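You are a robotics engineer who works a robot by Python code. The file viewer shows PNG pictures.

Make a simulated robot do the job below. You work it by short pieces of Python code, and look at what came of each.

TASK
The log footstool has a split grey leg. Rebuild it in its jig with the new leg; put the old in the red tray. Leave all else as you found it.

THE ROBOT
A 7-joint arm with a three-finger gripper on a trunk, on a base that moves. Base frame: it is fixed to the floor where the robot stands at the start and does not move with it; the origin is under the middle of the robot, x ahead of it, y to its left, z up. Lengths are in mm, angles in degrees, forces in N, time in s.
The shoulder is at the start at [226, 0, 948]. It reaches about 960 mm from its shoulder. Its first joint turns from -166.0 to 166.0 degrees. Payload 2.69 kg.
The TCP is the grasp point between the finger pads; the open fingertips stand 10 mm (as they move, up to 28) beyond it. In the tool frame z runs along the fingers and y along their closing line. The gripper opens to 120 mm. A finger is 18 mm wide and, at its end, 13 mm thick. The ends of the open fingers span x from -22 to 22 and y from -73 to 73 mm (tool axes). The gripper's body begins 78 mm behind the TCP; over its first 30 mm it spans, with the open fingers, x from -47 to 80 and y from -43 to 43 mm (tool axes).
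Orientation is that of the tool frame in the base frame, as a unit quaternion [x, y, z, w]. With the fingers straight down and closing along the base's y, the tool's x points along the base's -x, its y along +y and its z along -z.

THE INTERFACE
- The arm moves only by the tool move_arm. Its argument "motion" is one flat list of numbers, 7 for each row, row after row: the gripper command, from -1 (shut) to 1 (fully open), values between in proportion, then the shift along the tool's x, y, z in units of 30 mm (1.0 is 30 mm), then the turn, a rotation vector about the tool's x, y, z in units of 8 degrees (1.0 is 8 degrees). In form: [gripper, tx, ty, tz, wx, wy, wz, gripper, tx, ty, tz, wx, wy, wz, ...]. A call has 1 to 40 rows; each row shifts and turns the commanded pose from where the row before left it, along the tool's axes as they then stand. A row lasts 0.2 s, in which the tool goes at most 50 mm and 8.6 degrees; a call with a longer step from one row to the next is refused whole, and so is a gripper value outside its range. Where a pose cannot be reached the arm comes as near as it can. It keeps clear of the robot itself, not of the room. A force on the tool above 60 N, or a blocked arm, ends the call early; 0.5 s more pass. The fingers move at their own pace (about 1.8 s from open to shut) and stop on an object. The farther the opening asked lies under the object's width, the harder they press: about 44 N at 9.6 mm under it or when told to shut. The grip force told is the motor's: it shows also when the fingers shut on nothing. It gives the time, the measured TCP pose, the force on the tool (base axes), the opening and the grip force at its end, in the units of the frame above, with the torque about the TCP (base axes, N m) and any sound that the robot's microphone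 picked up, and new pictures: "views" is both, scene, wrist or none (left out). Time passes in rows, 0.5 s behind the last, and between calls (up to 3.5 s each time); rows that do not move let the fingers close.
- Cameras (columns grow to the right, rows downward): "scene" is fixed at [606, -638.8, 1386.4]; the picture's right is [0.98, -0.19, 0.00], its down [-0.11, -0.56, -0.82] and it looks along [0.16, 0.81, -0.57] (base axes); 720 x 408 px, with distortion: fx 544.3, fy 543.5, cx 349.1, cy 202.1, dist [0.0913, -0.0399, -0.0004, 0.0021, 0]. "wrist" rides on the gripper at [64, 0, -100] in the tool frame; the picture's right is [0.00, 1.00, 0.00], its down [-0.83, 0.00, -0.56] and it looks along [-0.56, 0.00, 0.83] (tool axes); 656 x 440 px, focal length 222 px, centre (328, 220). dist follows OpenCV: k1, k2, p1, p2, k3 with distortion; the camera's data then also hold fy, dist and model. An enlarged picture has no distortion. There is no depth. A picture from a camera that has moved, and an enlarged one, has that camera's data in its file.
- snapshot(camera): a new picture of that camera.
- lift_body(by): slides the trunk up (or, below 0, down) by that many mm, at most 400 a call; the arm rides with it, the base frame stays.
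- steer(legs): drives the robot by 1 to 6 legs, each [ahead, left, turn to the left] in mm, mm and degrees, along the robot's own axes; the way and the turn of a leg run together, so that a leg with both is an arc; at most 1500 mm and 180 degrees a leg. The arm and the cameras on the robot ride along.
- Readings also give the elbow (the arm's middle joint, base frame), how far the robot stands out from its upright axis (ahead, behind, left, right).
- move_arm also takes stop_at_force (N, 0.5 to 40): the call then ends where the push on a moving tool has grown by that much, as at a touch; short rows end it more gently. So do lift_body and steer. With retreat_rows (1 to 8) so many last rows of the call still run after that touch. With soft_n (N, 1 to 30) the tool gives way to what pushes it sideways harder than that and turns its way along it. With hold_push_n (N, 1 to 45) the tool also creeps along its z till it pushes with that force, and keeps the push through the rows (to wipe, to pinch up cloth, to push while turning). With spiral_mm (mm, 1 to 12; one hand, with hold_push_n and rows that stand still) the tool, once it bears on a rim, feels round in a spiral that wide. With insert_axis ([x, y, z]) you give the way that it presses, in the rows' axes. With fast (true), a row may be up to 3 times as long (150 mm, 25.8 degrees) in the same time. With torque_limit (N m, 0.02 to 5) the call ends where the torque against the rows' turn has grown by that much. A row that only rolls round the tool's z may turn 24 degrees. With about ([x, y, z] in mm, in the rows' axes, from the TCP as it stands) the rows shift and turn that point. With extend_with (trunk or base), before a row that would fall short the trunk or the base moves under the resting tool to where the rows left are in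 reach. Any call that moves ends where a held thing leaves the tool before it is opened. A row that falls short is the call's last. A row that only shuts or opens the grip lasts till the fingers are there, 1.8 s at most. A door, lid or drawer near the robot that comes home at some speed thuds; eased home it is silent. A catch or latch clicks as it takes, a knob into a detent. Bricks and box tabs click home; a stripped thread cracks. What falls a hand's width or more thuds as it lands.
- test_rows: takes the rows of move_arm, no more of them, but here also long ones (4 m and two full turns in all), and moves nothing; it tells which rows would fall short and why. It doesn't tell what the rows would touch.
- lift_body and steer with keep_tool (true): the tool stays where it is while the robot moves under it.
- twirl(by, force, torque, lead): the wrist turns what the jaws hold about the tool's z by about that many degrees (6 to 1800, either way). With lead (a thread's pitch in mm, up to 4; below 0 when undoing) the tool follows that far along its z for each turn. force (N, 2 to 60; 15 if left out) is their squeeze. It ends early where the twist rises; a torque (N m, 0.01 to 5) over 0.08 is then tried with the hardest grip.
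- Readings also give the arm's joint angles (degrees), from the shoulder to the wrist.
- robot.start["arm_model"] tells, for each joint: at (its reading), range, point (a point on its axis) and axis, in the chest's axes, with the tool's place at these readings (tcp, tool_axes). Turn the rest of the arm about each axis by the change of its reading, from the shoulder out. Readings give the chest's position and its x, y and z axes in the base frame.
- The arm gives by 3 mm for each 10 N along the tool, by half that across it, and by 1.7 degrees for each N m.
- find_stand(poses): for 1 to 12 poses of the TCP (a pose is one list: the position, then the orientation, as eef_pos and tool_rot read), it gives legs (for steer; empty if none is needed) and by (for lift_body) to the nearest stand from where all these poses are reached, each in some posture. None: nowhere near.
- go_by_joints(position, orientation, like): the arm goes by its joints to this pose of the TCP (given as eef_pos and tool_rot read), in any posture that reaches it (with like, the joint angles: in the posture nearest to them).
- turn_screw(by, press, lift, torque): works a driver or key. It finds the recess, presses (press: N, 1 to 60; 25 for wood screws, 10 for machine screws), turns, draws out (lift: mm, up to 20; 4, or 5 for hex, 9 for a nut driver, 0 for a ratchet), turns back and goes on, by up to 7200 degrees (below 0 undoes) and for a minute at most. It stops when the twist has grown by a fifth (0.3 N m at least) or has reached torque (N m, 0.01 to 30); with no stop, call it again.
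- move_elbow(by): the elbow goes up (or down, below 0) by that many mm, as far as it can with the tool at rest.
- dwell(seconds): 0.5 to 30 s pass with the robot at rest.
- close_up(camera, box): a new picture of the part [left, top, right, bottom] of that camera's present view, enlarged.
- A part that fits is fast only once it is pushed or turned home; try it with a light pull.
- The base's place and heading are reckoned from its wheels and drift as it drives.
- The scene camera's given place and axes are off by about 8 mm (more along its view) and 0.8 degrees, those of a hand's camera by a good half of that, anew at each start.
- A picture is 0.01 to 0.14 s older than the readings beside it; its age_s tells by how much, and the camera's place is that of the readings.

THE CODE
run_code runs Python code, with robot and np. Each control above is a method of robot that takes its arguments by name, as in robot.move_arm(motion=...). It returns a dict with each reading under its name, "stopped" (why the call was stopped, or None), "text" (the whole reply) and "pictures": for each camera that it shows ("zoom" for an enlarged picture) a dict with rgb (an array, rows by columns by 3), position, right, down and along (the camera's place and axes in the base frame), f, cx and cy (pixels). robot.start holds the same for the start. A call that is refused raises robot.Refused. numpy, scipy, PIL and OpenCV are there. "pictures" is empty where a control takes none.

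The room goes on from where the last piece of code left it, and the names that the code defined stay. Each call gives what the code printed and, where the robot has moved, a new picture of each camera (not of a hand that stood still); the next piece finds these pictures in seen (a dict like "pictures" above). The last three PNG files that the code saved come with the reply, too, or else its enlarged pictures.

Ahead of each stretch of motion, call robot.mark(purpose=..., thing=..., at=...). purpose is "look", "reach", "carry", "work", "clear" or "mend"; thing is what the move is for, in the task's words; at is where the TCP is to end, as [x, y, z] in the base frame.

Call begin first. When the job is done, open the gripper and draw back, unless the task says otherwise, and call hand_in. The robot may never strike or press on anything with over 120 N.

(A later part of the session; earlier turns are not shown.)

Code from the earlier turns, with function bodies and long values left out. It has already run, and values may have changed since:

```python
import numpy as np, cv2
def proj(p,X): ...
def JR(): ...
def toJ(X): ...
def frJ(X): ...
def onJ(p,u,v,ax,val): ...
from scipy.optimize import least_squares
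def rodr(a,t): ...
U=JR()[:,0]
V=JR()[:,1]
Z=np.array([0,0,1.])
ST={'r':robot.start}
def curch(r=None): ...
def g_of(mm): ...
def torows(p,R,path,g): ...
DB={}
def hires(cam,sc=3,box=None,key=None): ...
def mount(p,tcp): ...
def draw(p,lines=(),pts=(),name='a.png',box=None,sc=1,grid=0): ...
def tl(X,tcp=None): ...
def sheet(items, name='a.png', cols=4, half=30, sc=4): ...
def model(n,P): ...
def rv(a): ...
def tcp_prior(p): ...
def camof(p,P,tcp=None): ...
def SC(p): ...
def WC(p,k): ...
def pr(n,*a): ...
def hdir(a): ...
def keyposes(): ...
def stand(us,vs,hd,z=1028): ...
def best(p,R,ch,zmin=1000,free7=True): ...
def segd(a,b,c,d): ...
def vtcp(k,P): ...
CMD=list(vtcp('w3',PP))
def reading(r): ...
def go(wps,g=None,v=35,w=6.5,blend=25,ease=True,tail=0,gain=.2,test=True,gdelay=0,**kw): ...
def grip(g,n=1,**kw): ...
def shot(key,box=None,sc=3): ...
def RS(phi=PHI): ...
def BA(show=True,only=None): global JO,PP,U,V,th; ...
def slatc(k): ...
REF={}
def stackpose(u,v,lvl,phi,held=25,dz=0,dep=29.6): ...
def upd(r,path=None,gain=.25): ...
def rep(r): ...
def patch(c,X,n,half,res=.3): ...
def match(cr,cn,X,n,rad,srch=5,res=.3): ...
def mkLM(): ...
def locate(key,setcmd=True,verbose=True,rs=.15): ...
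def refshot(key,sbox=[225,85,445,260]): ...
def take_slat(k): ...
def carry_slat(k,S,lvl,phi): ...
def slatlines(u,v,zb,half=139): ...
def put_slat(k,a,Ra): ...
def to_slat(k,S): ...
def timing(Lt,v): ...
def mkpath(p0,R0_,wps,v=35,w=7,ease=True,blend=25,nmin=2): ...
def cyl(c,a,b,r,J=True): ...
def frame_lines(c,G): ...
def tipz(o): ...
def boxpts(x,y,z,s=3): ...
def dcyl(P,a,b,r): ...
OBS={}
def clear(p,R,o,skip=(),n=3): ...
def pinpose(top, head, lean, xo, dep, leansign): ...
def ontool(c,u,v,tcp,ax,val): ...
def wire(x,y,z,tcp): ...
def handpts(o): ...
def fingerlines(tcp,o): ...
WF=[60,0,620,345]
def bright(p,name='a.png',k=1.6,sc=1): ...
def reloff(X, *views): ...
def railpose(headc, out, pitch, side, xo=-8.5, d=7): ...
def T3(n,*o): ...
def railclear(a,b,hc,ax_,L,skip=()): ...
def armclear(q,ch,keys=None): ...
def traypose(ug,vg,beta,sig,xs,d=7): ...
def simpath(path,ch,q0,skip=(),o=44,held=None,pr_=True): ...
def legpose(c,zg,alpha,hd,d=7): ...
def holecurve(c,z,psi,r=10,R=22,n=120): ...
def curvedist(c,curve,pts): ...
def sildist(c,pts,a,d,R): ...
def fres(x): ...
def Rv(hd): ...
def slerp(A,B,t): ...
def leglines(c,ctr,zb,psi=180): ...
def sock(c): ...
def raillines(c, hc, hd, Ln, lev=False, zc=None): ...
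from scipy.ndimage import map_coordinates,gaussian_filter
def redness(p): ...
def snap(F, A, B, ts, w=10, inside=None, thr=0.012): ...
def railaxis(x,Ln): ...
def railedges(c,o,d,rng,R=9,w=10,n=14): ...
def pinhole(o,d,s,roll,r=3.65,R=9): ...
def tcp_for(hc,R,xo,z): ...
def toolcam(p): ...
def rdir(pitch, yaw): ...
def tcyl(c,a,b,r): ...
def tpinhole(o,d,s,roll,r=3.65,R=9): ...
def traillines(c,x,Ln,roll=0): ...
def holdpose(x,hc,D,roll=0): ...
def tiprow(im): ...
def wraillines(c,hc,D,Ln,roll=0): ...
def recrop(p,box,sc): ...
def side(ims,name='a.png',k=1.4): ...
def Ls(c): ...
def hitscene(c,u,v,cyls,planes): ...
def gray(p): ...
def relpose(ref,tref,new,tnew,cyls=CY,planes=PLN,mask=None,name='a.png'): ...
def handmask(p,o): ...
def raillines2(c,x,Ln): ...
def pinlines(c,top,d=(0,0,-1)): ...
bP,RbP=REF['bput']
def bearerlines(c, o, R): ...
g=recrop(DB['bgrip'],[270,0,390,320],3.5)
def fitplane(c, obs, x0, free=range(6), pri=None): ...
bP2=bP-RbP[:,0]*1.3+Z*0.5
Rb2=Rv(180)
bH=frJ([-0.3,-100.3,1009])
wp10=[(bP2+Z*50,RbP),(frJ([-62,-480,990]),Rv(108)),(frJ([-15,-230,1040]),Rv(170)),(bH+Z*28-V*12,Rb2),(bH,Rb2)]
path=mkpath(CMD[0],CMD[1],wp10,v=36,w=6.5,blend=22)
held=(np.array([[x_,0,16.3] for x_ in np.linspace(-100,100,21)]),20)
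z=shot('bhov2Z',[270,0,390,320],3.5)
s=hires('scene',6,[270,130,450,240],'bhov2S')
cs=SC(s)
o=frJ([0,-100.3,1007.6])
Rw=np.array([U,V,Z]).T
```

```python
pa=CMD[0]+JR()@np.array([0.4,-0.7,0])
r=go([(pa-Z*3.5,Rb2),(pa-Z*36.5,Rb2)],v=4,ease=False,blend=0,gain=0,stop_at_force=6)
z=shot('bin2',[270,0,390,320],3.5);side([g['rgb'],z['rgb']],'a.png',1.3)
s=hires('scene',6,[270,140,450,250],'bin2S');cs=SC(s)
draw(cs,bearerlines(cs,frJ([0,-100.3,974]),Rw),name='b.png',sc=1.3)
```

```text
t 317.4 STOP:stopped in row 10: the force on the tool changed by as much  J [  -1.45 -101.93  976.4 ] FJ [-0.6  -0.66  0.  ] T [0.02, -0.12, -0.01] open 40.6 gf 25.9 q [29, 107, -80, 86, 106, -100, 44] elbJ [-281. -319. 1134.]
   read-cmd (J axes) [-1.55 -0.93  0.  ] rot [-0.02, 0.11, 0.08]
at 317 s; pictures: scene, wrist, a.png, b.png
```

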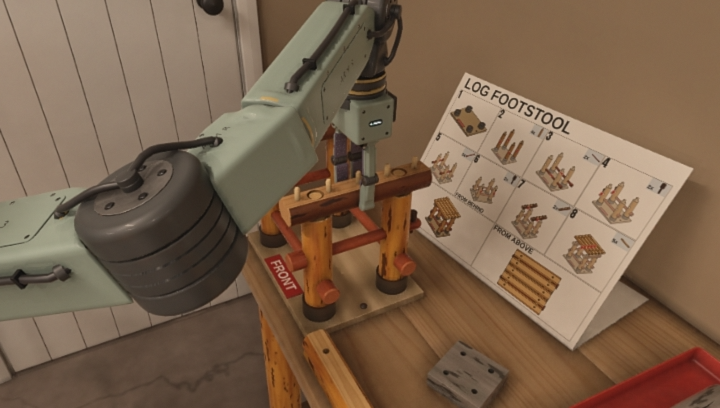

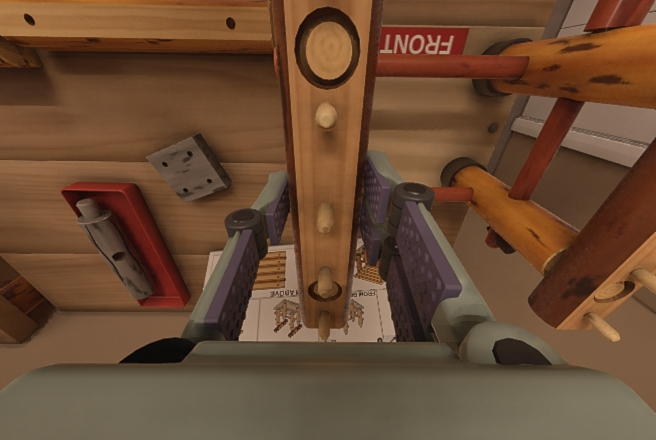

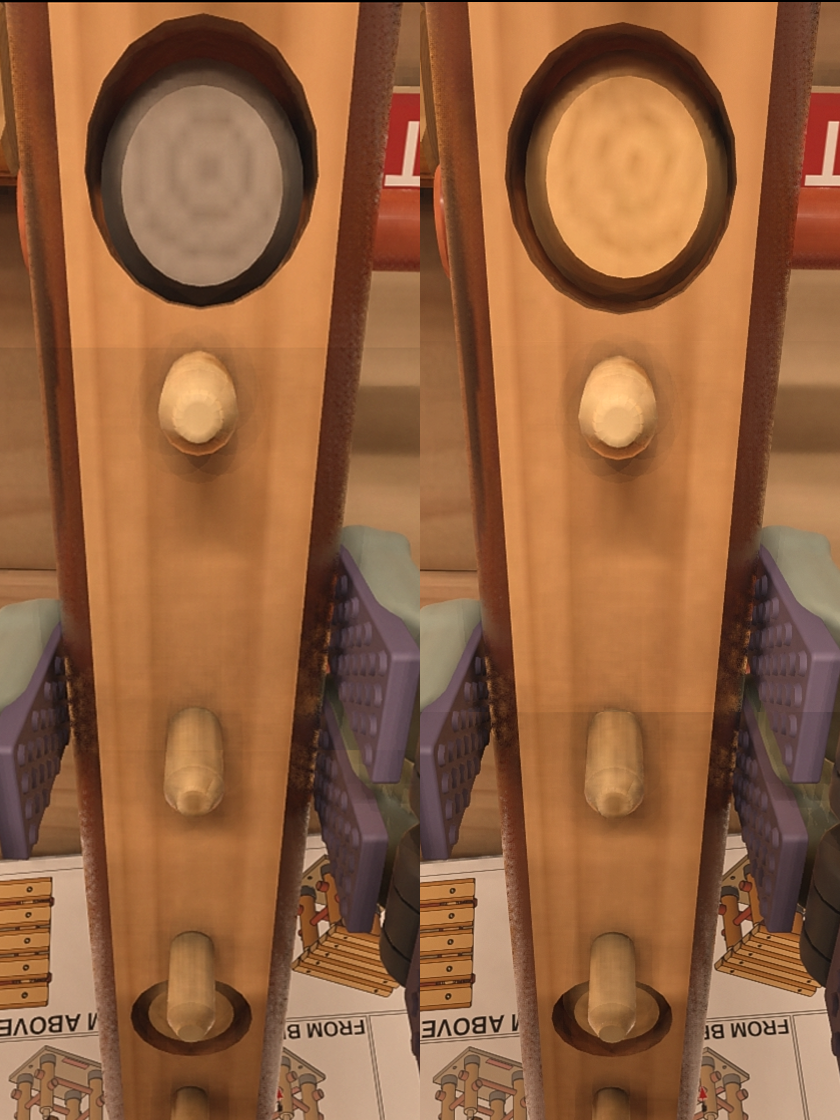

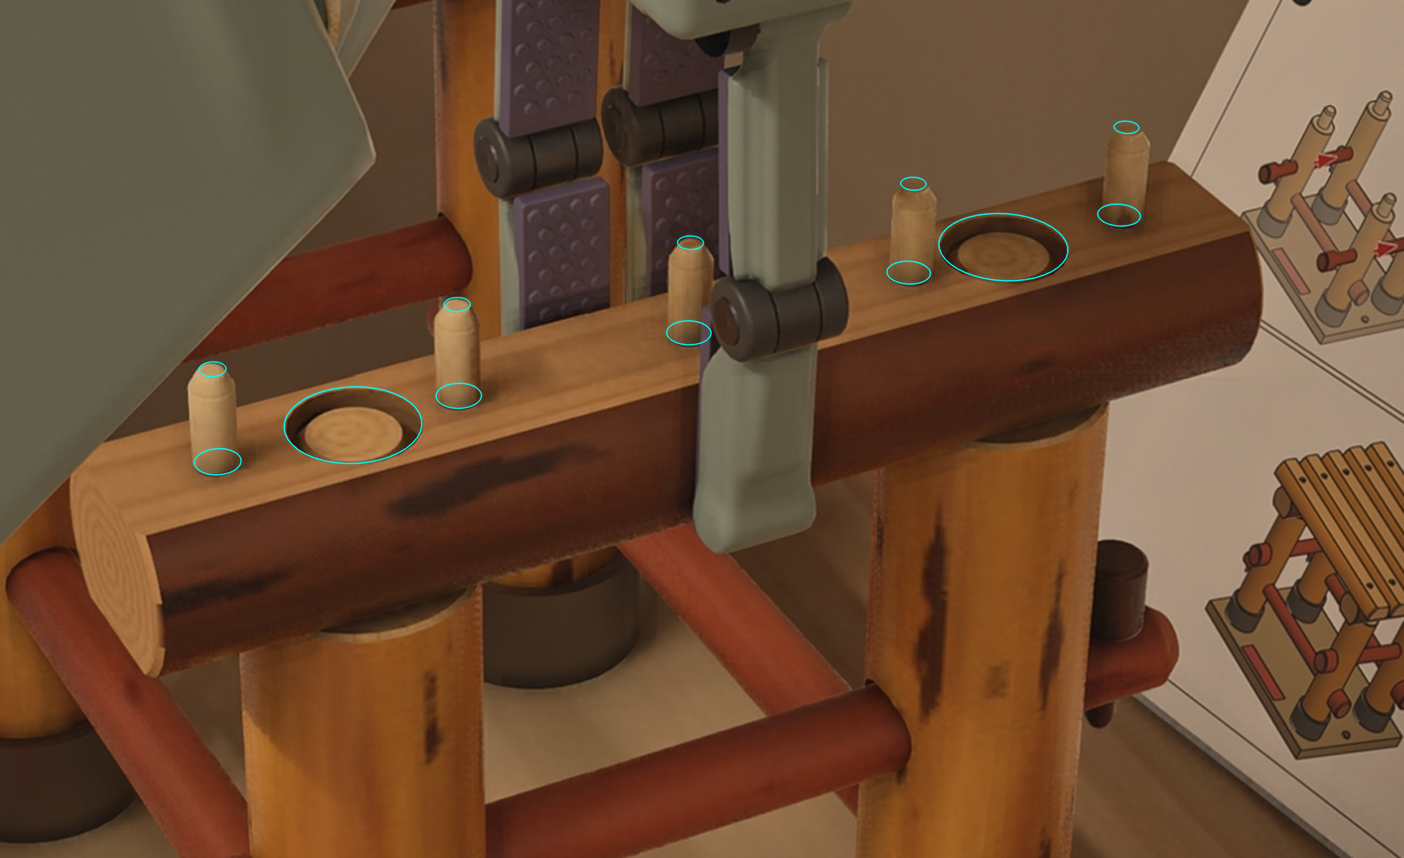

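```python
REF['b2']=(CMD[0].copy(),CMD[1].copy())
for k in['s5pre','s5grip','s5up','s5put','s4grip','s4up','s4put','s3grip','s3up','s3put','s2grip','s2up','s2put','s1grip','s1up','s1down']:
    p=DB[k];print(k,p['rgb'].shape,round(p['f']),toJ(p['prior'][0]) if 'prior' in p else None,toJ(p['cmd'][0]) if 'cmd' in p else None,toJ(p['fit'][0]) if 'fit' in p else None,p['opening'])
Bb=[220,0,440,345]
side([recrop(dict(DB[k],cam='wrist'),Bb,2.2)['rgb'] for k in['s5grip','s5up','s5put']],'a.png',1.3)
side([recrop(dict(DB[k],cam='wrist'),Bb,2.2)['rgb'] for k in['s4grip','s4up','s4put']],'b.png',1.3)
p=DB['s4upS'];print(p['rgb'].shape,p['f']);side([DB['s4gripS']['rgb'],DB['s4upS']['rgb']],'c.png',1.3)
print(PP['pitch'],PP['zt'],PP['zp'],PP['zb'],PP['pdu'],PP['pdv'],PP['hv'])
```

```text
s5pre (1035, 1410, 3) 666 [  71.4     0.63 1023.74] [  72.34    1.44 1023.78] [  72.15    0.3  1023.14] 46.4
s5grip (1035, 1410, 3) 666 [  80.28    0.63 1005.41] [  80.96    1.47 1005.3 ] [  80.98    1.42 1004.84] 40.0
s5up (1035, 1410, 3) 666 [  80.17    0.3  1037.84] [  80.96    1.47 1037.3 ] [  80.34    1.75 1037.23] 40.0
s5put (690, 940, 3) 444 [-110.58 -298.19  789.98] [-109.86 -297.25  790.  ] None 46.0
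s4grip (1035, 1410, 3) 666 [  34.18   -0.23 1004.39] [  34.74    1.3  1005.3 ] [  34.66    0.59 1003.56] 40.0
s4up (1035, 1410, 3) 666 [  33.26    0.19 1036.79] [  34.74    1.3  1037.3 ] [  34.3     0.55 1035.96] 40.0
s4put (690, 940, 3) 444 [-106.19 -297.57  775.02] [-105.52 -296.23  774.7 ] None 45.9
s3grip (1035, 1410, 3) 666 [ -12.34    1.5  1006.64] [ -11.48    1.13 1005.3 ] [ -12.42    2.11 1006.96] 39.1
s3up (1035, 1410, 3) 666 [ -11.55    1.17 1038.21] [ -11.48    1.13 1037.3 ] [ -10.85    1.83 1038.78] 38.9
s3put (690, 940, 3) 444 [ -93.97 -591.36  813.27] [ -93.76 -591.19  813.1 ] None 46.4
s2grip (1035, 1410, 3) 666 [ -57.7     1.22 1006.11] [ -57.71    0.95 1005.3 ] [ -58.36    2.04 1006.87] 39.8
s2up (1035, 1410, 3) 666 [ -57.99    1.16 1037.92] [ -57.71    0.95 1037.3 ] [ -57.4     2.22 1039.11] 39.8
s2put (690, 940, 3) 444 [ -94.76 -590.76  792.46] [ -94.71 -591.19  792.54] None 45.9
s1grip (1035, 1170, 3) 666 [-103.64   -0.12 1005.7 ] [-103.83    0.27 1005.38] [-103.25    1.04 1005.62] 40.3
s1up (1035, 1170, 3) 666 [-103.93   -0.09 1036.9 ] [-103.83    0.27 1037.38] [-103.27    0.28 1036.78] 40.0
s1down (690, 940, 3) 444 [ -90.07 -592.79  775.39] [ -90.3  -593.02  775.2 ] None 40.0
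(525, 660, 3) 1632.8999999999999
45.91241219291447 994.059409996968 993.3494016438033 973.9215459998318 -0.866444716167326 0.18743598174279197 100.22663095232191
at 317 s; pictures: a.png, b.png, c.png
```

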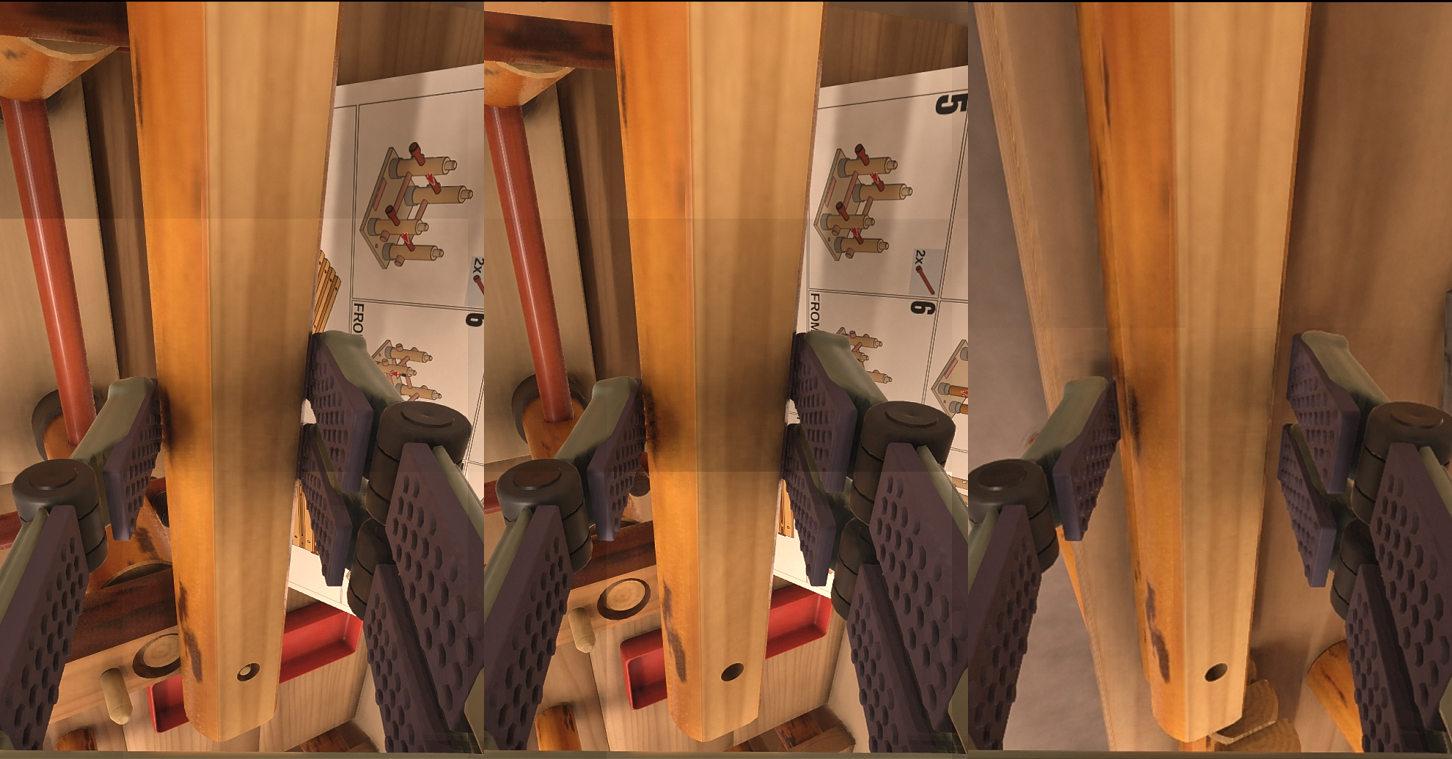

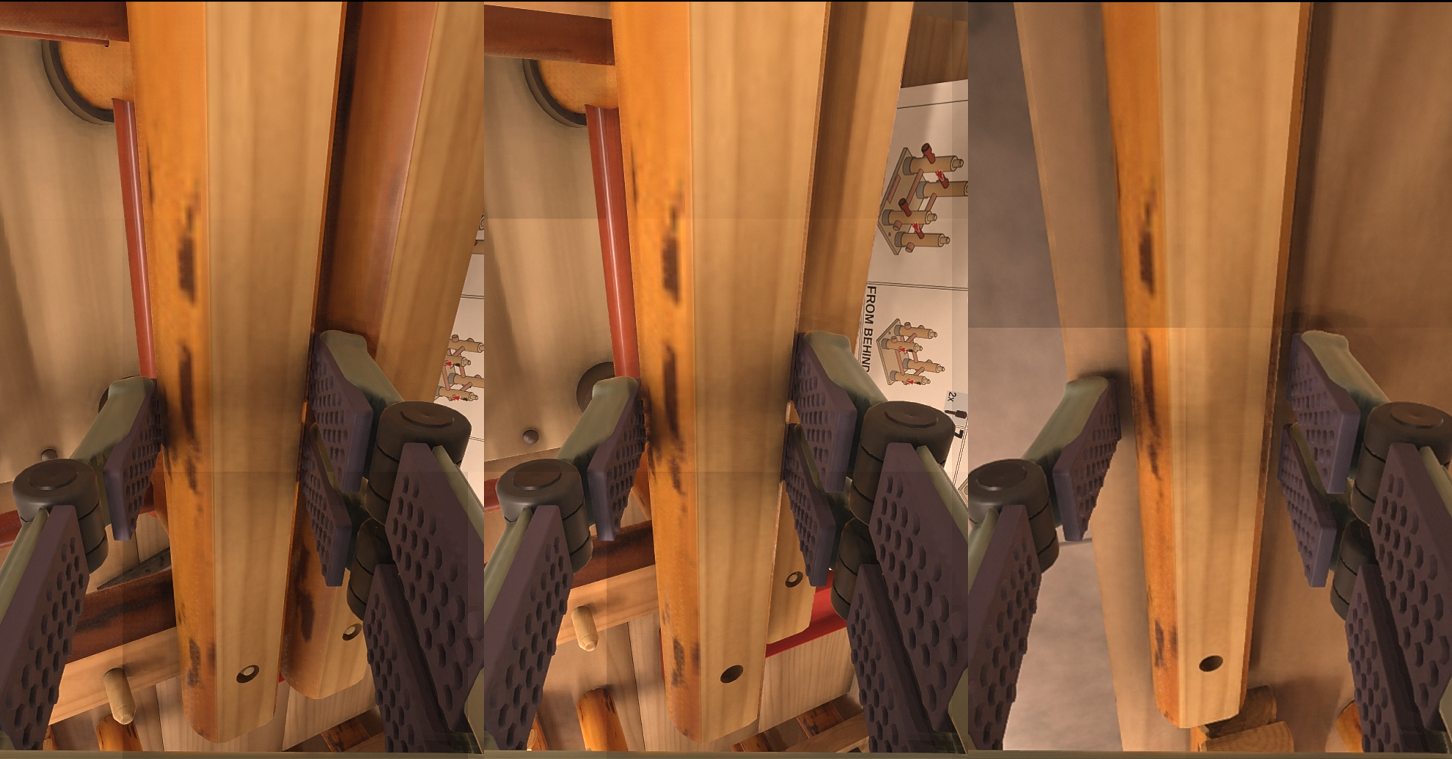

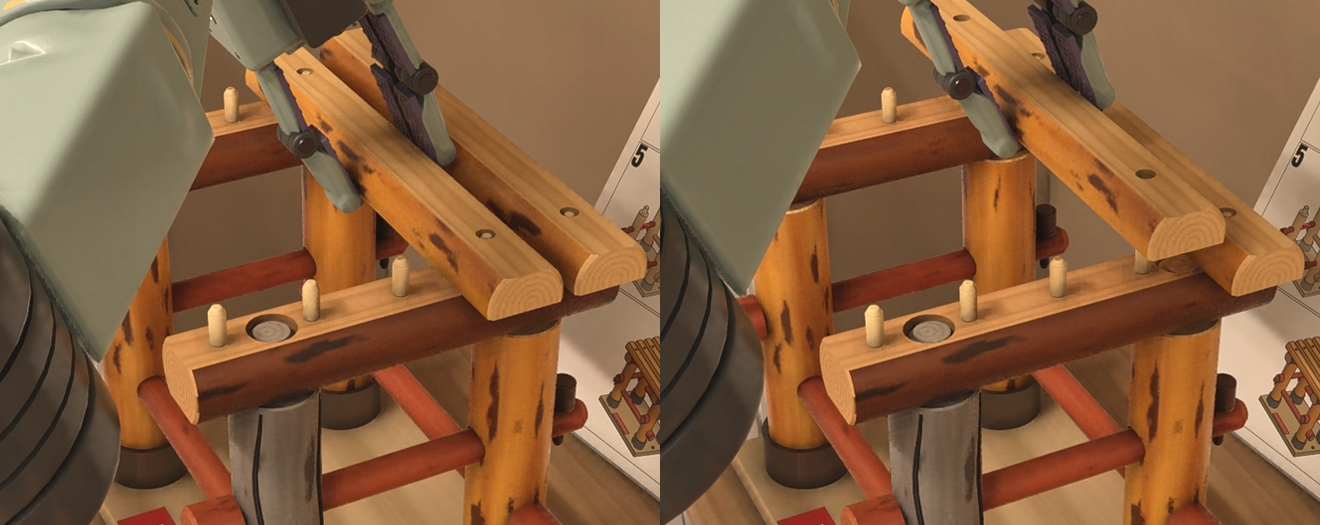

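```python
OBS['bearR']=([-113,-100.3,959],[113,-100.3,959],21)
for k in range(5):OBS['pegR%d'%k]=([(k-2)*45.9,-100.3,970],[(k-2)*45.9,-100.3,994],4)
R25=RS(25)
def seatpose(k,phi=25,dep=29.6): 
    R=RS(phi);return slatc(k)-dep*R[:,2],R
p5,_=REF['put5'];pc=CMD[0].copy()
wpa=[(pc+Z*62,Rb2),(frJ([-45,-205,1030]),slerp(Rb2,R25,.35)),(p5-R25[:,2]*85,R25),(p5-R25[:,2]*22,R25)]
path=mkpath(CMD[0],CMD[1],wpa,v=40,w=7,blend=22)
q=simpath(path,curch(),ST['r']['joint angles'],o=52)
print('---')
def carry(pg,Rg,k,seat):
    up=seat+Z*23
    return [(pg+Z*45,Rg),(frJ([-135,toJ(pg)[1],1000]),Rg),(frJ([min(-100,toJ(up)[0]),min(toJ(pg)[1]+110,-130),1068]),Rg),(up+Z*32-V*12,Rg),(up,Rg)]
wpb=carry(p5,R25,5,seatpose(5)[0])
path=mkpath(p5,R25,wpb,v=38,w=7,blend=25)
held=(np.array([[x_,0,29.6] for x_ in np.linspace(-122,122,25)]),20)
q=simpath(path,curch(),q,o=40,held=held,skip=['stM2','stM1'])
```

```text
[0, -101, 988] [28, 107, -79, 84, 107, -102, 43] 1 (4.4, 'finger', 'bearR') (90, 'fl', 'pegR2')
[0, -101, 1016] [28, 111, -80, 82, 110, -102, 42] 4 (18.1, 'finger', 'bearR') (117, 'fl', 'pegR2')
[-4, -111, 1037] [30, 113, -79, 81, 112, -103, 43] 2 (20.5, 'finger', 'pegR2') (139, 'fl', 'pegR2')
[-14, -133, 1036] [34, 112, -77, 85, 112, -101, 49] 6 (16.3, 'finger', 'pegR2') (141, 'fl', 'pegR2')
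[-23, -155, 1034] [39, 111, -74, 88, 111, -100, 55] 6 (19.8, 'finger', 'pegR1') (145, 'fl', 'pegR1')
[-33, -177, 1032] [44, 111, -74, 92, 112, -97, 60] 5 (31.8, 'finger', 'pegR1') (151, 'fl', 'pegR1')
[-43, -199, 1030] [49, 111, -74, 95, 112, -94, 64] 5 (49.6, 'finger', 'bearR') (160, 'fl', 'pegR1')
[-54, -213, 1016] [54, 110, -74, 99, 112, -91, 71] 6 (53.9, 'finger', 'bearR') (157, 'fl', 'pegR0')
[-66, -224, 997] [59, 111, -76, 104, 112, -85, 77] 6 (58.8, 'finger', 'bearR') (148, 'fl', 'pegR0')
[-77, -234, 978] [63, 110, -77, 109, 110, -81, 83] 7 (69.1, 'finger', 'bearR') (144, 'fl', 'pegR0')
[-89, -245, 959] [68, 111, -79, 114, 109, -75, 89] 6 (81.1, 'finger', 'legFR') (142, 'fl', 'bearR')
[-101, -256, 940] [71, 110, -80, 118, 106, -71, 96] 7 (84.1, 'body', 'bearR') (140, 'fl', 'bearR')
[-112, -266, 921] [75, 112, -83, 122, 104, -65, 103] 7 (84.2, 'body', 'bearR') (141, 'fl', 'bearR')
[-124, -277, 903] [78, 111, -85, 125, 100, -62, 110] 8 (88.9, 'body', 'bearR') (145, 'fl', 'bearR')
[-136, -288, 884] [81, 110, -87, 128, 95, -59, 118] 8 (79.0, 'finger', 'stM2') (152, 'fl', 'bearR')
[-141, -296, 861] [83, 106, -89, 130, 89, -59, 125] 7 (63.3, 'finger', 'stM2') (156, 'fl', 'bearR')
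[-131, -297, 836] [80, 105, -93, 129, 84, -57, 128] 4 (37.8, 'finger', 'stM2') (151, 'fl', 'bearR')
[-124, -297, 819] [78, 104, -96, 128, 82, -56, 129] 3 (22.0, 'finger', 'stM2') (137, 'fl', 'stM2')
[-120, -297, 812] [78, 104, -97, 128, 81, -56, 129] 1 (15.6, 'finger', 'stM2') (129, 'fl', 'stM2')
[-119, -297, 810] [77, 104, -97, 128, 81, -55, 129] 0 (13.8, 'finger', 'stM2') (127, 'fl', 'stM2')
---
[-110, -297, 801] [76, 103, -99, 126, 79, -55, 130] 2 (23.8, 'finger', 'table') (147, 'fl', 'bearR') (14, 'stR') 16
[-110, -297, 826] [77, 104, -95, 126, 83, -57, 128] 4 (49.1, 'finger', 'table') (144, 'fl', 'bearR') (14, 'stR') 41
[-114, -297, 862] [78, 106, -90, 126, 89, -59, 126] 5 (85.0, 'finger', 'table') (147, 'fl', 'bearR') (19, 'lheadF') 77
[-119, -297, 898] [80, 108, -85, 126, 94, -62, 124] 5 (100.1, 'body', 'bearR') (156, 'fl', 'bearR') (37, 'lheadF') 113
[-125, -297, 934] [81, 110, -80, 125, 99, -65, 122] 5 (111.9, 'body', 'bearR') (170, 'fl', 'bearR') (46, 'legFR') 148
[-130, -297, 969] [83, 111, -75, 123, 104, -68, 120] 5 (131.6, 'body', 'bearR') (189, 'fl', 'bearR') (36, 'bearR') 184
[-132, -290, 1001] [81, 110, -70, 122, 106, -74, 121] 6 (146.8, 'body', 'bearR') (202, 'fl', 'bearR') (28, 'bearR') 215
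[-124, -263, 1021] [78, 111, -67, 121, 106, -77, 124] 4 (127.2, 'finger', 'bearR') (195, 'fl', 'bearR') (13, 'bearR') 236
[-115, -234, 1039] [72, 110, -64, 120, 105, -82, 129] 6 (107.4, 'finger', 'bearR') (186, 'fl', 'pegR0') (2, 'pegR0') 254
[-105, -204, 1058] [67, 111, -62, 118, 106, -84, 133] 5 (91.6, 'finger', 'bearR') (182, 'fl', 'pegR0') (17, 'pegR0') 272
[-88, -176, 1067] [61, 112, -62, 115, 104, -86, 137] 6 (73.1, 'finger', 'pegR0') (175, 'fl', 'pegR0') (28, 'pegR0') 282
[-63, -151, 1066] [54, 112, -64, 112, 102, -87, 139] 7 (51.5, 'finger', 'pegR0') (162, 'fl', 'pegR0') (26, 'pegR1') 281
[-37, -126, 1065] [47, 112, -66, 108, 99, -89, 141] 7 (35.8, 'finger', 'pegR1') (155, 'fl', 'pegR0') (28, 'pegR1') 280
[-11, -100, 1064] [41, 111, -68, 103, 97, -90, 142] 7 (33.9, 'finger', 'pegR1') (154, 'fl', 'pegR0') (23, 'pegR2') 279
[15, -75, 1063] [34, 111, -70, 98, 94, -91, 142] 7 (33.0, 'finger', 'pegR2') (153, 'fl', 'pegR1') (25, 'pegR3') 278
[41, -50, 1062] [28, 112, -73, 92, 93, -90, 142] 6 (52.2, 'finger', 'pegR2') (157, 'fl', 'pegR2') (21, 'pegR3') 277
[66, -25, 1060] [22, 110, -74, 86, 90, -91, 141] 6 (68.5, 'finger', 'pegR3') (162, 'fl', 'pegR2') (21, 'peg4') 275
[77, -10, 1050] [19, 111, -77, 84, 90, -89, 141] 3 (75.7, 'finger', 'bearR') (159, 'fl', 'pegR2') (9, 'peg4') 264
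[79, -3, 1037] [19, 110, -78, 84, 89, -88, 142] 1 (75.4, 'finger', 'bearR') (151, 'fl', 'pegR2') (-4, 'peg4') 252
[79, -1, 1030] [18, 109, -78, 85, 88, -88, 143] 1 (74.1, 'finger', 'bearR') (147, 'fl', 'pegR2') (-10, 'peg4') 245
[79, 0, 1028] [18, 109, -78, 85, 88, -88, 143] 0 (73.6, 'finger', 'bearL') (145, 'fl', 'peg2') (-12, 'peg4') 243
at 317 s; pictures: none, as the robot has not moved
```

```python
robot.mark(purpose='clear',thing='right bearer',at=wpa[0][0].tolist())
r=grip(g_of(51),1)
robot.mark(purpose='reach',thing='slat 5 (rear)',at=p5.tolist())
r=go(wpa,g=g_of(48),gdelay=6,v=40,w=7,blend=20,gain=0)
```

```text
t 317.9  J [  -1.42 -101.84  977.  ] FJ [-0.69  0.51  0.2 ] T [-0.02, 0.02, -0.02] open 51.5 gf 0.1 q [29, 107, -80, 85, 106, -100, 44] elbJ [-279. -318. 1136.]
    ['mean force: [0.12, 0.12, 0.07]']
t 322.2  J [-120.86 -298.9   807.5 ] FJ [1.1  0.21 0.3 ] T [0.0, 0.01, -0.02] open 48.0 gf 0.1 q [79, 92, -91, 128, 77, -67, 126] elbJ [-537. -463. 1038.]
   read-cmd (J axes) [-1.7  -1.66 -2.44] rot [0.06, 0.3, 0.03]
at 322 s; pictures: scene, wrist
```

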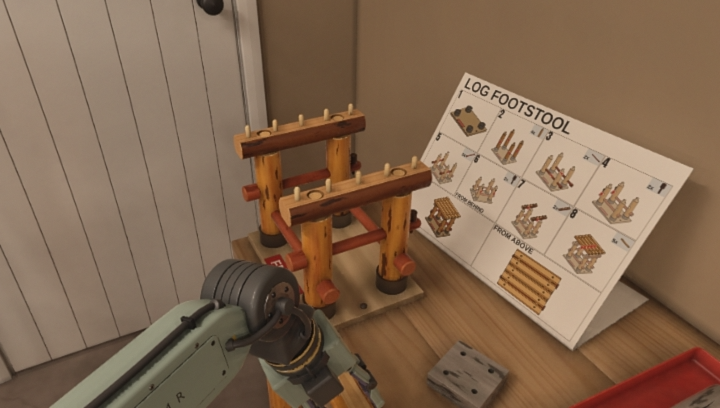

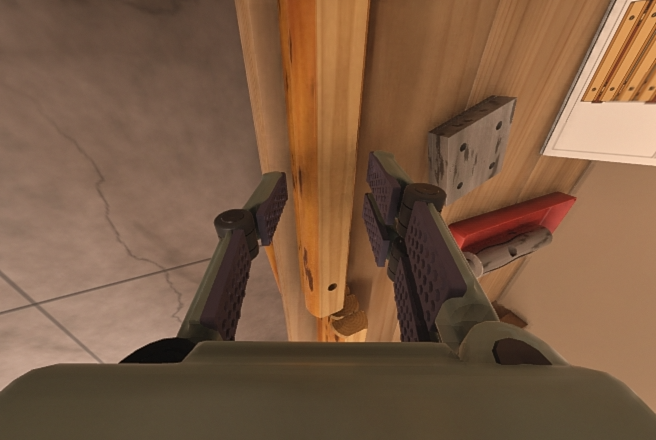

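```python
RSL,HT=20.3,15.5;HW=np.sqrt(RSL**2-HT**2)
def slatR(x):
    # x: origin(3) in tool, phi, yaw (about tool z), pitch (about tool y); columns: along, across, up
    ph=np.radians(x[3]);R=np.array([[1,0,0],[0,np.cos(ph),np.sin(ph)],[0,np.sin(ph),-np.cos(ph)]]).T
    return rv([0,x[5],x[4]])@R
def slatedges(c,x,a0=-128,a1=75):
    R=slatR(x);o=x[:3];P=lambda a,b,cc:o+R@np.array([a,b,cc])
    sil=cyl(c,P(a0,0,0),P(a1,0,0),RSL,J=False)[2:];sil.sort(key=lambda l:l[0][1])
    return [sil[0],np.array([P(a0,-HW,HT),P(a1,-HW,HT)]),np.array([P(a0,HW,HT),P(a1,HW,HT)]),sil[1]]
def slatlines(c,x):
    R=slatR(x);t=np.linspace(0,2*np.pi,40)[:,None]
    return slatedges(c,x,-139,75)+[x[:3]+R@np.array([-100.3,0,HT])+4.5*(np.cos(t)*R[:,0]+np.sin(t)*R[:,1])]
def blob(p,uv,rad):
    im=np.asarray(p['rgb']).astype(float).mean(2);x0,y0=int(uv[0]-rad),int(uv[1]-rad);w=im[max(y0,0):y0+2*rad,x0:x0+2*rad];y0=max(y0,0)
    bg=np.percentile(w,65);m=(w<bg*.72).astype(np.uint8);n,lab,st,ce=cv2.connectedComponentsWithStats(m)
    c_=[(np.linalg.norm(ce[i]+[x0,y0]-uv),i) for i in range(1,n) if st[i,4]>rad*rad*.08 and st[i,0]>0 and st[i,0]+st[i,2]<m.shape[1] and st[i,1]>0 and st[i,1]+st[i,3]<m.shape[0]]
    if not c_:return None
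    i=min(c_)[1];pts=np.argwhere(lab==i)[:,::-1].astype(np.float32);hull=cv2.convexHull(pts);M=cv2.moments(hull)
    return np.array([M['m10']/M['m00']+x0,M['m01']/M['m00']+y0])
def fitslat(p,x0,w0=10,pri=(5,5,4,6,2,1.),verbose=True):
    c=toolcam(p);im=np.asarray(p['rgb']).astype(float)+4;sc=p['f']/666
    Fs=gaussian_filter(np.stack([np.log(im.mean(2)),1.5*np.log(im[...,0]/im[...,2])],-1),(1,1,0))
    x=np.array(x0,float);hole=None
    for w in(w0*sc,5*sc,3*sc):
        E=[]
        for j,l in enumerate(slatedges(c,x)):
            if j==2: E.append(np.zeros((0,2)));continue
            pts=[];A,B_=proj(c,l);d=(B_-A)/np.linalg.norm(B_-A);n=np.array([-d[1],d[0]]);s=np.arange(-w,w+.01,.25)
            for t in np.linspace(0,1,36):
                X=l[0]+t*(l[1]-l[0]);P=proj(c,X)[0]
                if j!=1 and -48<X[0]<30:continue
                if not(12<P[1]<im.shape[0]-12):continue
                pr=np.array([np.mean([map_coordinates(Fs[...,ch_],[(P+k*d)[1]+s*n[1],(P+k*d)[0]+s*n[0]],order=1,mode='nearest') for k in(-6,-3,0,3,6)],0) for ch_ in(0,1)])
                g=np.gradient(pr,s,axis=1);g=np.abs(g[1]) if j==1 else np.linalg.norm(g,axis=0);i=g.argmax()
                if g[i]>.015 and 1<i<len(s)-2:pts.append(P+s[i]*n)
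            E.append(np.array(pts).reshape(-1,2))
        hp=lambda x:proj(c,x[:3]+slatR(x)@np.array([-100.3,0,HT]))[0]
        hole=blob(p,hp(x),int(26*sc))
        def f(y):
            r_=[(y-x0)/np.array(pri)]
            for l,e in zip(slatedges(c,y),E):
                A,B_=proj(c,l);d=(B_-A)/np.linalg.norm(B_-A);r_.append(((e-A)@np.array([-d[1],d[0]]))/(1.5*sc))
            if hole is not None:r_.append((hp(y)-hole)/(.4*sc))
            return np.concatenate(r_)
        s_=least_squares(f,x,loss='soft_l1');x=s_.x
    if verbose:print('slat',np.round(x,2),'n',[len(e) for e in E],'rms',np.round(np.median(np.abs(s_.fun[6:]))*1.5,2),'hole',None if hole is None else np.round(hole,1))
    return x,hole
ims=[];SREF={}
for k in(5,4,3,2,1):
    p=dict(DB['s%dup'%k],cam='wrist');x,hole=fitslat(p,np.array([-1,0,29.6,25,0,0.]));SREF[k]=x
    if k>=4:ims.append(draw(toolcam(recrop(p,[255,0,400,345],3)),slatlines(toolcam(p),x),name=None))
z=shot('s5pre2',[255,0,400,345]);x5,_=fitslat(z,np.array([-1,0,49.6,25,0,0.]),w0=18)
ims.append(draw(toolcam(z),slatlines(toolcam(z),x5),name=None));side(ims,'a.png',1.2)
s=hires('scene',6,[225,90,445,230],'pegsS');cs=SC(s)
t=np.linspace(0,2*np.pi,30)[:,None]
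draw(cs,[frJ([(k-2)*45.9,sv*100.3,993.3]+2.3*np.c_[np.cos(t),np.sin(t),0*t]) for k in range(5) for sv in(-1,1)]+[frJ([(k-2)*45.9,sv*100.3,974]+4*np.c_[np.cos(t),np.sin(t),0*t]) for k in range(5) for sv in(-1,1)],name='b.png',sc=1.15)
```

```text
slat [-0.4  -0.51 28.66 27.46  0.08 -0.07] n [20, 36, 0, 20] rms 0.35 hole [548.1 916. ]
slat [ 1.58 -0.47 26.66 27.44  0.25 -0.21] n [21, 36, 0, 23] rms 0.24 hole [547.2 918.7]
slat [-5.67 -0.71 35.03 26.85  0.12 -0.11] n [22, 35, 0, 20] rms 0.25 hole [547.1 908.4]
slat [-4.29 -0.51 33.42 28.73  0.12 -0.36] n [23, 36, 0, 22] rms 0.32 hole [549.4 910.8]
slat [-3.6  -0.91 31.52 28.69  0.39 -0.01] n [23, 36, 0, 22] rms 0.25 hole [306.4 913.5]
slat [-5.18 -0.95 51.82 28.47  0.18 -0.43] n [19, 36, 0, 21] rms 0.19 hole [231.5 861. ]
at 322 s; pictures: a.png, b.png
```

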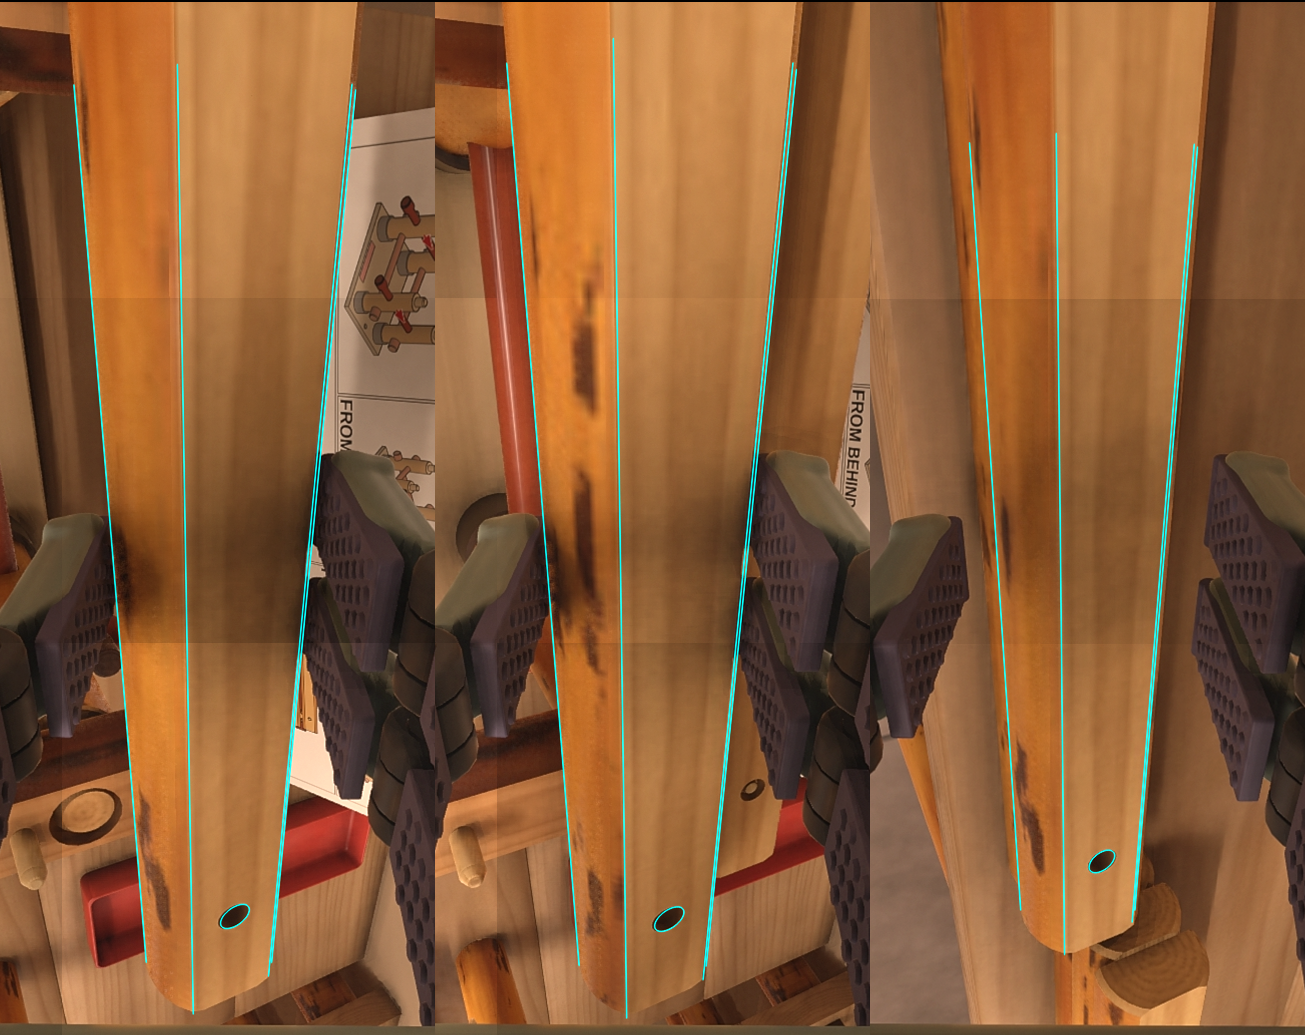

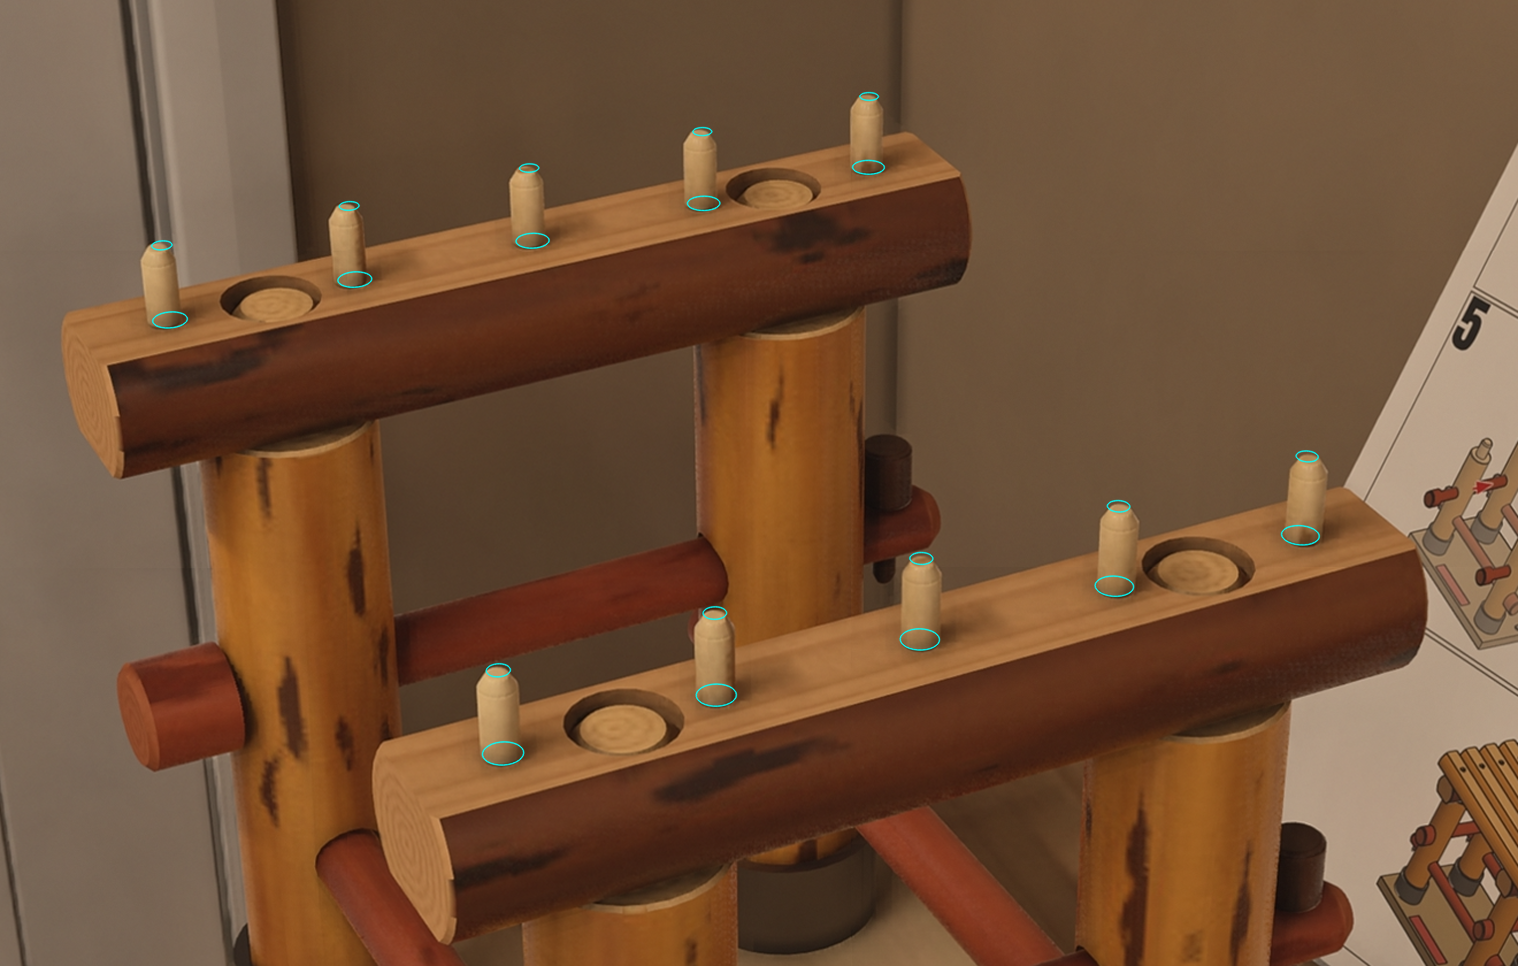

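```python
SH={}
def slatedges(c,x,a0=-128,a1=75):
    R=slatR(x);o=x[:3];P=lambda a,b,cc:o+R@np.array([a,b,cc]);rs,hw,cy=x[6:9]
    sil=cyl(c,P(a0,cy,0),P(a1,cy,0),rs,J=False)[2:];sil.sort(key=lambda l:l[0][1])
    return [sil[0],np.array([P(a0,-hw,HT),P(a1,-hw,HT)]),np.array([P(a0,hw,HT),P(a1,hw,HT)]),sil[1]]
for k in(5,4,3,2,1):
    g_=DB['s%dgrip'%k];t=(g_['fit'][0]+g_['prior'][0])/2;R=g_['fit'][1];o=R.T@(frJ([(k-3)*45.9-.5,0,994.06-HT])-t)
    p=dict(DB['s%dup'%k],cam='wrist')
    x,hole=fitslat(p,np.r_[o[0],o[1],o[2],25,0,0,20.3,13.1,0],pri=(1,2,.5,.05,1,.15,2,2,2));SH[k]=x;print('   start',o)
def slat_in_hand(k,key,z0,phi=25,zsd=1.0,w0=14):
    z=shot(key,[255,0,400,345]);x0=SH[k].copy();x0[2]=z0;x0[3]=phi;x0[4:6]=0
    x,hole=fitslat(z,x0,w0=w0,pri=(6,5,zsd,5,2,.3,.02,.02,.02));return x,z
x0=SH[5].copy();x0[2]=50
x5,_=fitslat(z,x0,w0=18,pri=(6,5,3,5,2,.3,.02,.02,.02))
print('world',toJ(tl(x5[:3],z['prior'])))
draw(toolcam(z),slatlines(toolcam(z),x5),name='a.png')
```

```text
slat [-0.33 -0.36 28.83 25.    0.05 -0.03 20.35 12.35 -0.16] n [21, 36, 0, 19] rms 0.37 hole [548.1 916. ]
   start [-1.14 -1.56 28.58]
slat [ 0.09 -0.31 27.79 25.    0.24 -0.08 20.49 12.44 -0.18] n [20, 36, 0, 22] rms 0.23 hole [547.2 918.7]
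   start [-0.22 -0.74 27.68]
slat [-0.21 -0.46 30.99 25.    0.14  0.07 19.66 12.48 -0.28] n [22, 35, 0, 18] rms 0.19 hole [547.1 908.4]
   start [-1.88 -1.12 30.61]
slat [-0.3  -0.02 30.56 25.    0.03 -0.09 19.85 12.78 -0.48] n [22, 30, 0, 22] rms 0.68 hole [549.4 910.8]
   start [-1.74 -1.53 30.21]
slat [-0.05 -0.27 29.42 25.    0.38 -0.01 19.94 12.3  -0.63] n [22, 36, 0, 22] rms 0.27 hole [306.4 913.5]
   start [-0.48 -1.42 29.27]
slat [ 5.35 -1.98 43.07 30.65  0.19 -0.59 20.35 12.35 -0.16] n [13, 36, 0, 22] rms 0.23 hole [231.5 861. ]
world [-103.38 -292.3   768.72]
at 322 s; pictures: a.png
```

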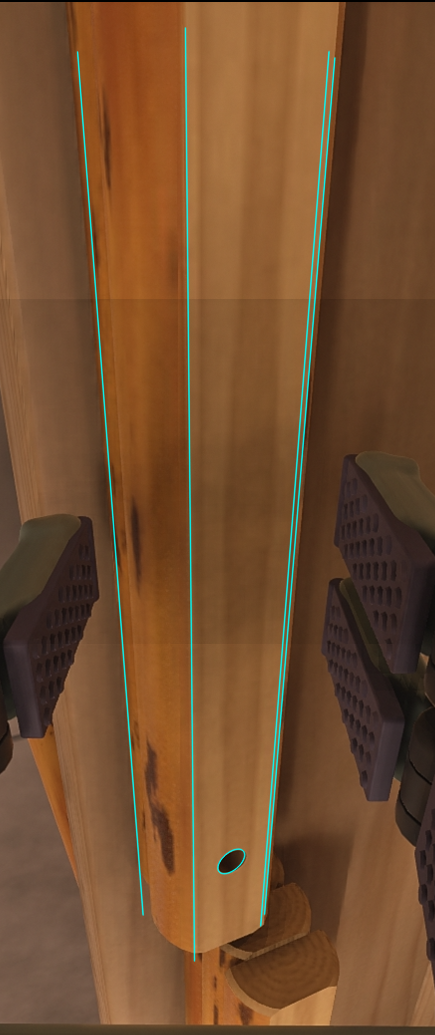

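```python
def edgepts(p,l,w,chan=1,n=30):
    c=toolcam(p);im=np.asarray(p['rgb']).astype(float)+4;F=gaussian_filter(np.log(im[...,0]/im[...,2]),1)
    A,B_=proj(c,l);d=(B_-A)/np.linalg.norm(B_-A);nn=np.array([-d[1],d[0]]);nn*=np.sign(nn[0]);s=np.arange(-w,w+.01,.25);out=[]
    for t in np.linspace(0,1,n):
        P=proj(c,l[0]+t*(l[1]-l[0]))[0]
        if not(12<P[1]<im.shape[0]-12):continue
        pr=np.mean([map_coordinates(F,[(P+k*d)[1]+s*nn[1],(P+k*d)[0]+s*nn[0]],order=1,mode='nearest') for k in(-6,-3,0,3,6)],0);g=-np.gradient(pr,s);i=g.argmax()
        if g[i]>.01 and 1<i<len(s)-2:out.append(P+s[i]*nn)
    return np.array(out)
def onstack(p,k,ztop,guess,show=True):
    # returns J centre (circle centre) and heading of the slat lying flat
    t,R=p['prior'];c=camof(p,PP,p['prior']);hw=SH[k][7];g=np.array([guess[0],guess[1],90.])
    for w in(22,7):
        d=np.array([np.cos(np.radians(g[2])),np.sin(np.radians(g[2])),0]);e=np.array([d[1],-d[0],0]);o=np.array([g[0],g[1],ztop])
        l=(frJ(np.array([o-128*d-hw*e,o+70*d-hw*e]))-t)@R
        E=np.array([onJ(c,u,v,2,ztop) for u,v in edgepts(p,l,w)]);hole=blob(p,proj(c,frJ(o-100.3*d))[0],30);H=onJ(c,*hole,2,ztop)
        s=least_squares(lambda y:y[0]+y[1]*(E[:,1]-g[1])-E[:,0],[g[0],0],loss='soft_l1',f_scale=.2);hd=90-np.degrees(np.arctan(s.x[1]))
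        d=np.array([np.cos(np.radians(hd)),np.sin(np.radians(hd)),0]);o=H+100.3*d;g=np.array([o[0],o[1],hd])
    print('on stack',np.round(g,2),'edge-to-hole',round(o[0]-(s.x[0]+s.x[1]*(o[1]-guess[1]))/1,2),'expected',round(hw,2),'rms',np.round(np.median(np.abs(s.fun)),2),len(E))
    if show:
        e=np.array([d[1],-d[0],0]);tt=np.linspace(0,2*np.pi,30)[:,None]
        draw(c,[frJ(np.array([o-139*d+sg*hw*e,o+90*d+sg*hw*e])) for sg in(-1,1)]+[frJ(H+4.5*(np.cos(tt)*d+np.sin(tt)*e))],name='a.png')
    return np.array([o[0],o[1],ztop-HT]),hd
print(toJ(z['prior'][0]))
c5,hd5=onstack(z,5,779,[-99,-298])
def slatpose(c,hd,phi,dep):
    R=rodr(Z,np.radians(hd-90))@RS(phi);return frJ(c)-dep*R[:,2],R
pg,Rg=slatpose(c5,hd5,25,28.8);print(toJ(pg),'move',(pg-z['prior'][0])@R25)
```

```text
[-119.74 -297.78  808.59]
on stack [ -98.91 -300.03   89.8 ] edge-to-hole 12.6 expected 12.35 rms 0.08 30
[-111.08 -299.99  789.6 ] move [-2.21 -0.18 20.87]
at 322 s; pictures: a.png
```

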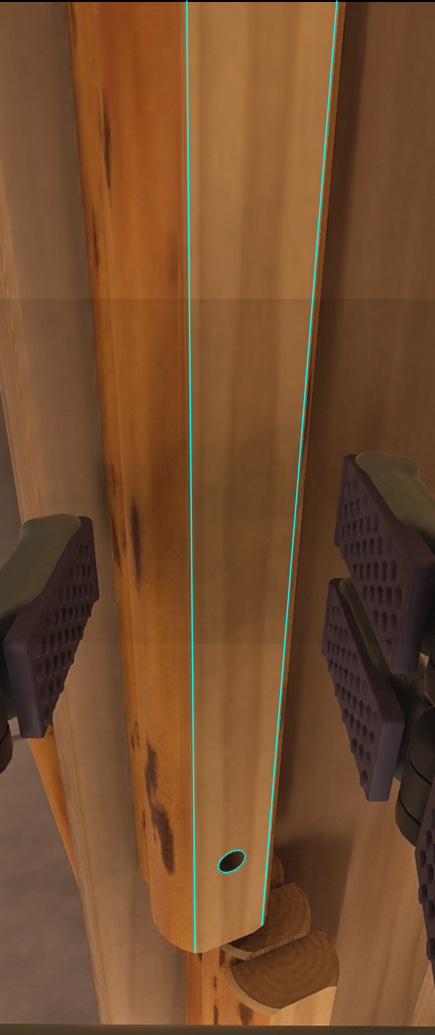

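```python
def pickslat(k,pg,Rg,z,dep,phi=25):
    CMD[0]=z['prior'][0].copy()
    r=go([(pg-Rg[:,2]*12,Rg),(pg,Rg)],v=5,ease=False,blend=0,gain=0,stop_at_force=4)
    if r['stopped'] and np.linalg.norm(CMD[0]-pg)>2.5: print('early stop');return None
    r=grip(g_of(33),1);r=grip(g_of(33),1)
    x,zz=slat_in_hand(k,'s%dgrip2'%k,dep,phi,zsd=.7)
    side([recrop(dict(DB['s%dup'%k],cam='wrist'),[255,0,400,345],3)['rgb'],draw(toolcam(zz),slatlines(toolcam(zz),x),name=None),zz['rgb']],'a.png',1.2)
    return x
x5=pickslat(5,pg,Rg,z,28.8)
```

```text
t 323.7  J [-111.91 -298.86  789.9 ] FJ [ 0.92  0.67 -0.6 ] T [-0.03, 0.02, -0.03] open 48.0 gf 0.1 q [77, 91, -93, 126, 75, -66, 126] elbJ [-534. -463. 1024.]
   read-cmd (J axes) [-0.83  1.13  0.3 ] rot [0.06, 0.38, -0.14]
t 324.7  J [-111.78 -298.79  789.7 ] FJ [0.18 0.26 0.7 ] T [0.0, -0.01, 0.01] open 40.2 gf 27.2 q [78, 91, -93, 126, 75, -66, 126] elbJ [-534. -463. 1024.]
    ['mean force: [0.26, 0.05, -0.03]']
t 325.0  J [-111.78 -298.79  789.7 ] FJ [ 0.1  -0.76  0.6 ] T [-0.03, -0.04, -0.01] open 40.2 gf 27.1 q [78, 91, -93, 126, 74, -66, 126] elbJ [-534. -463. 1024.]
    ['mean force: [0.31, 0.23, 0.19]']
slat [-2.92 -0.81 30.96 26.02  0.11 -0.28 20.35 12.36 -0.16] n [23, 36, 0, 20] rms 0.19 hole [233. 916.]
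at 325 s; pictures: scene, wrist, a.png
```

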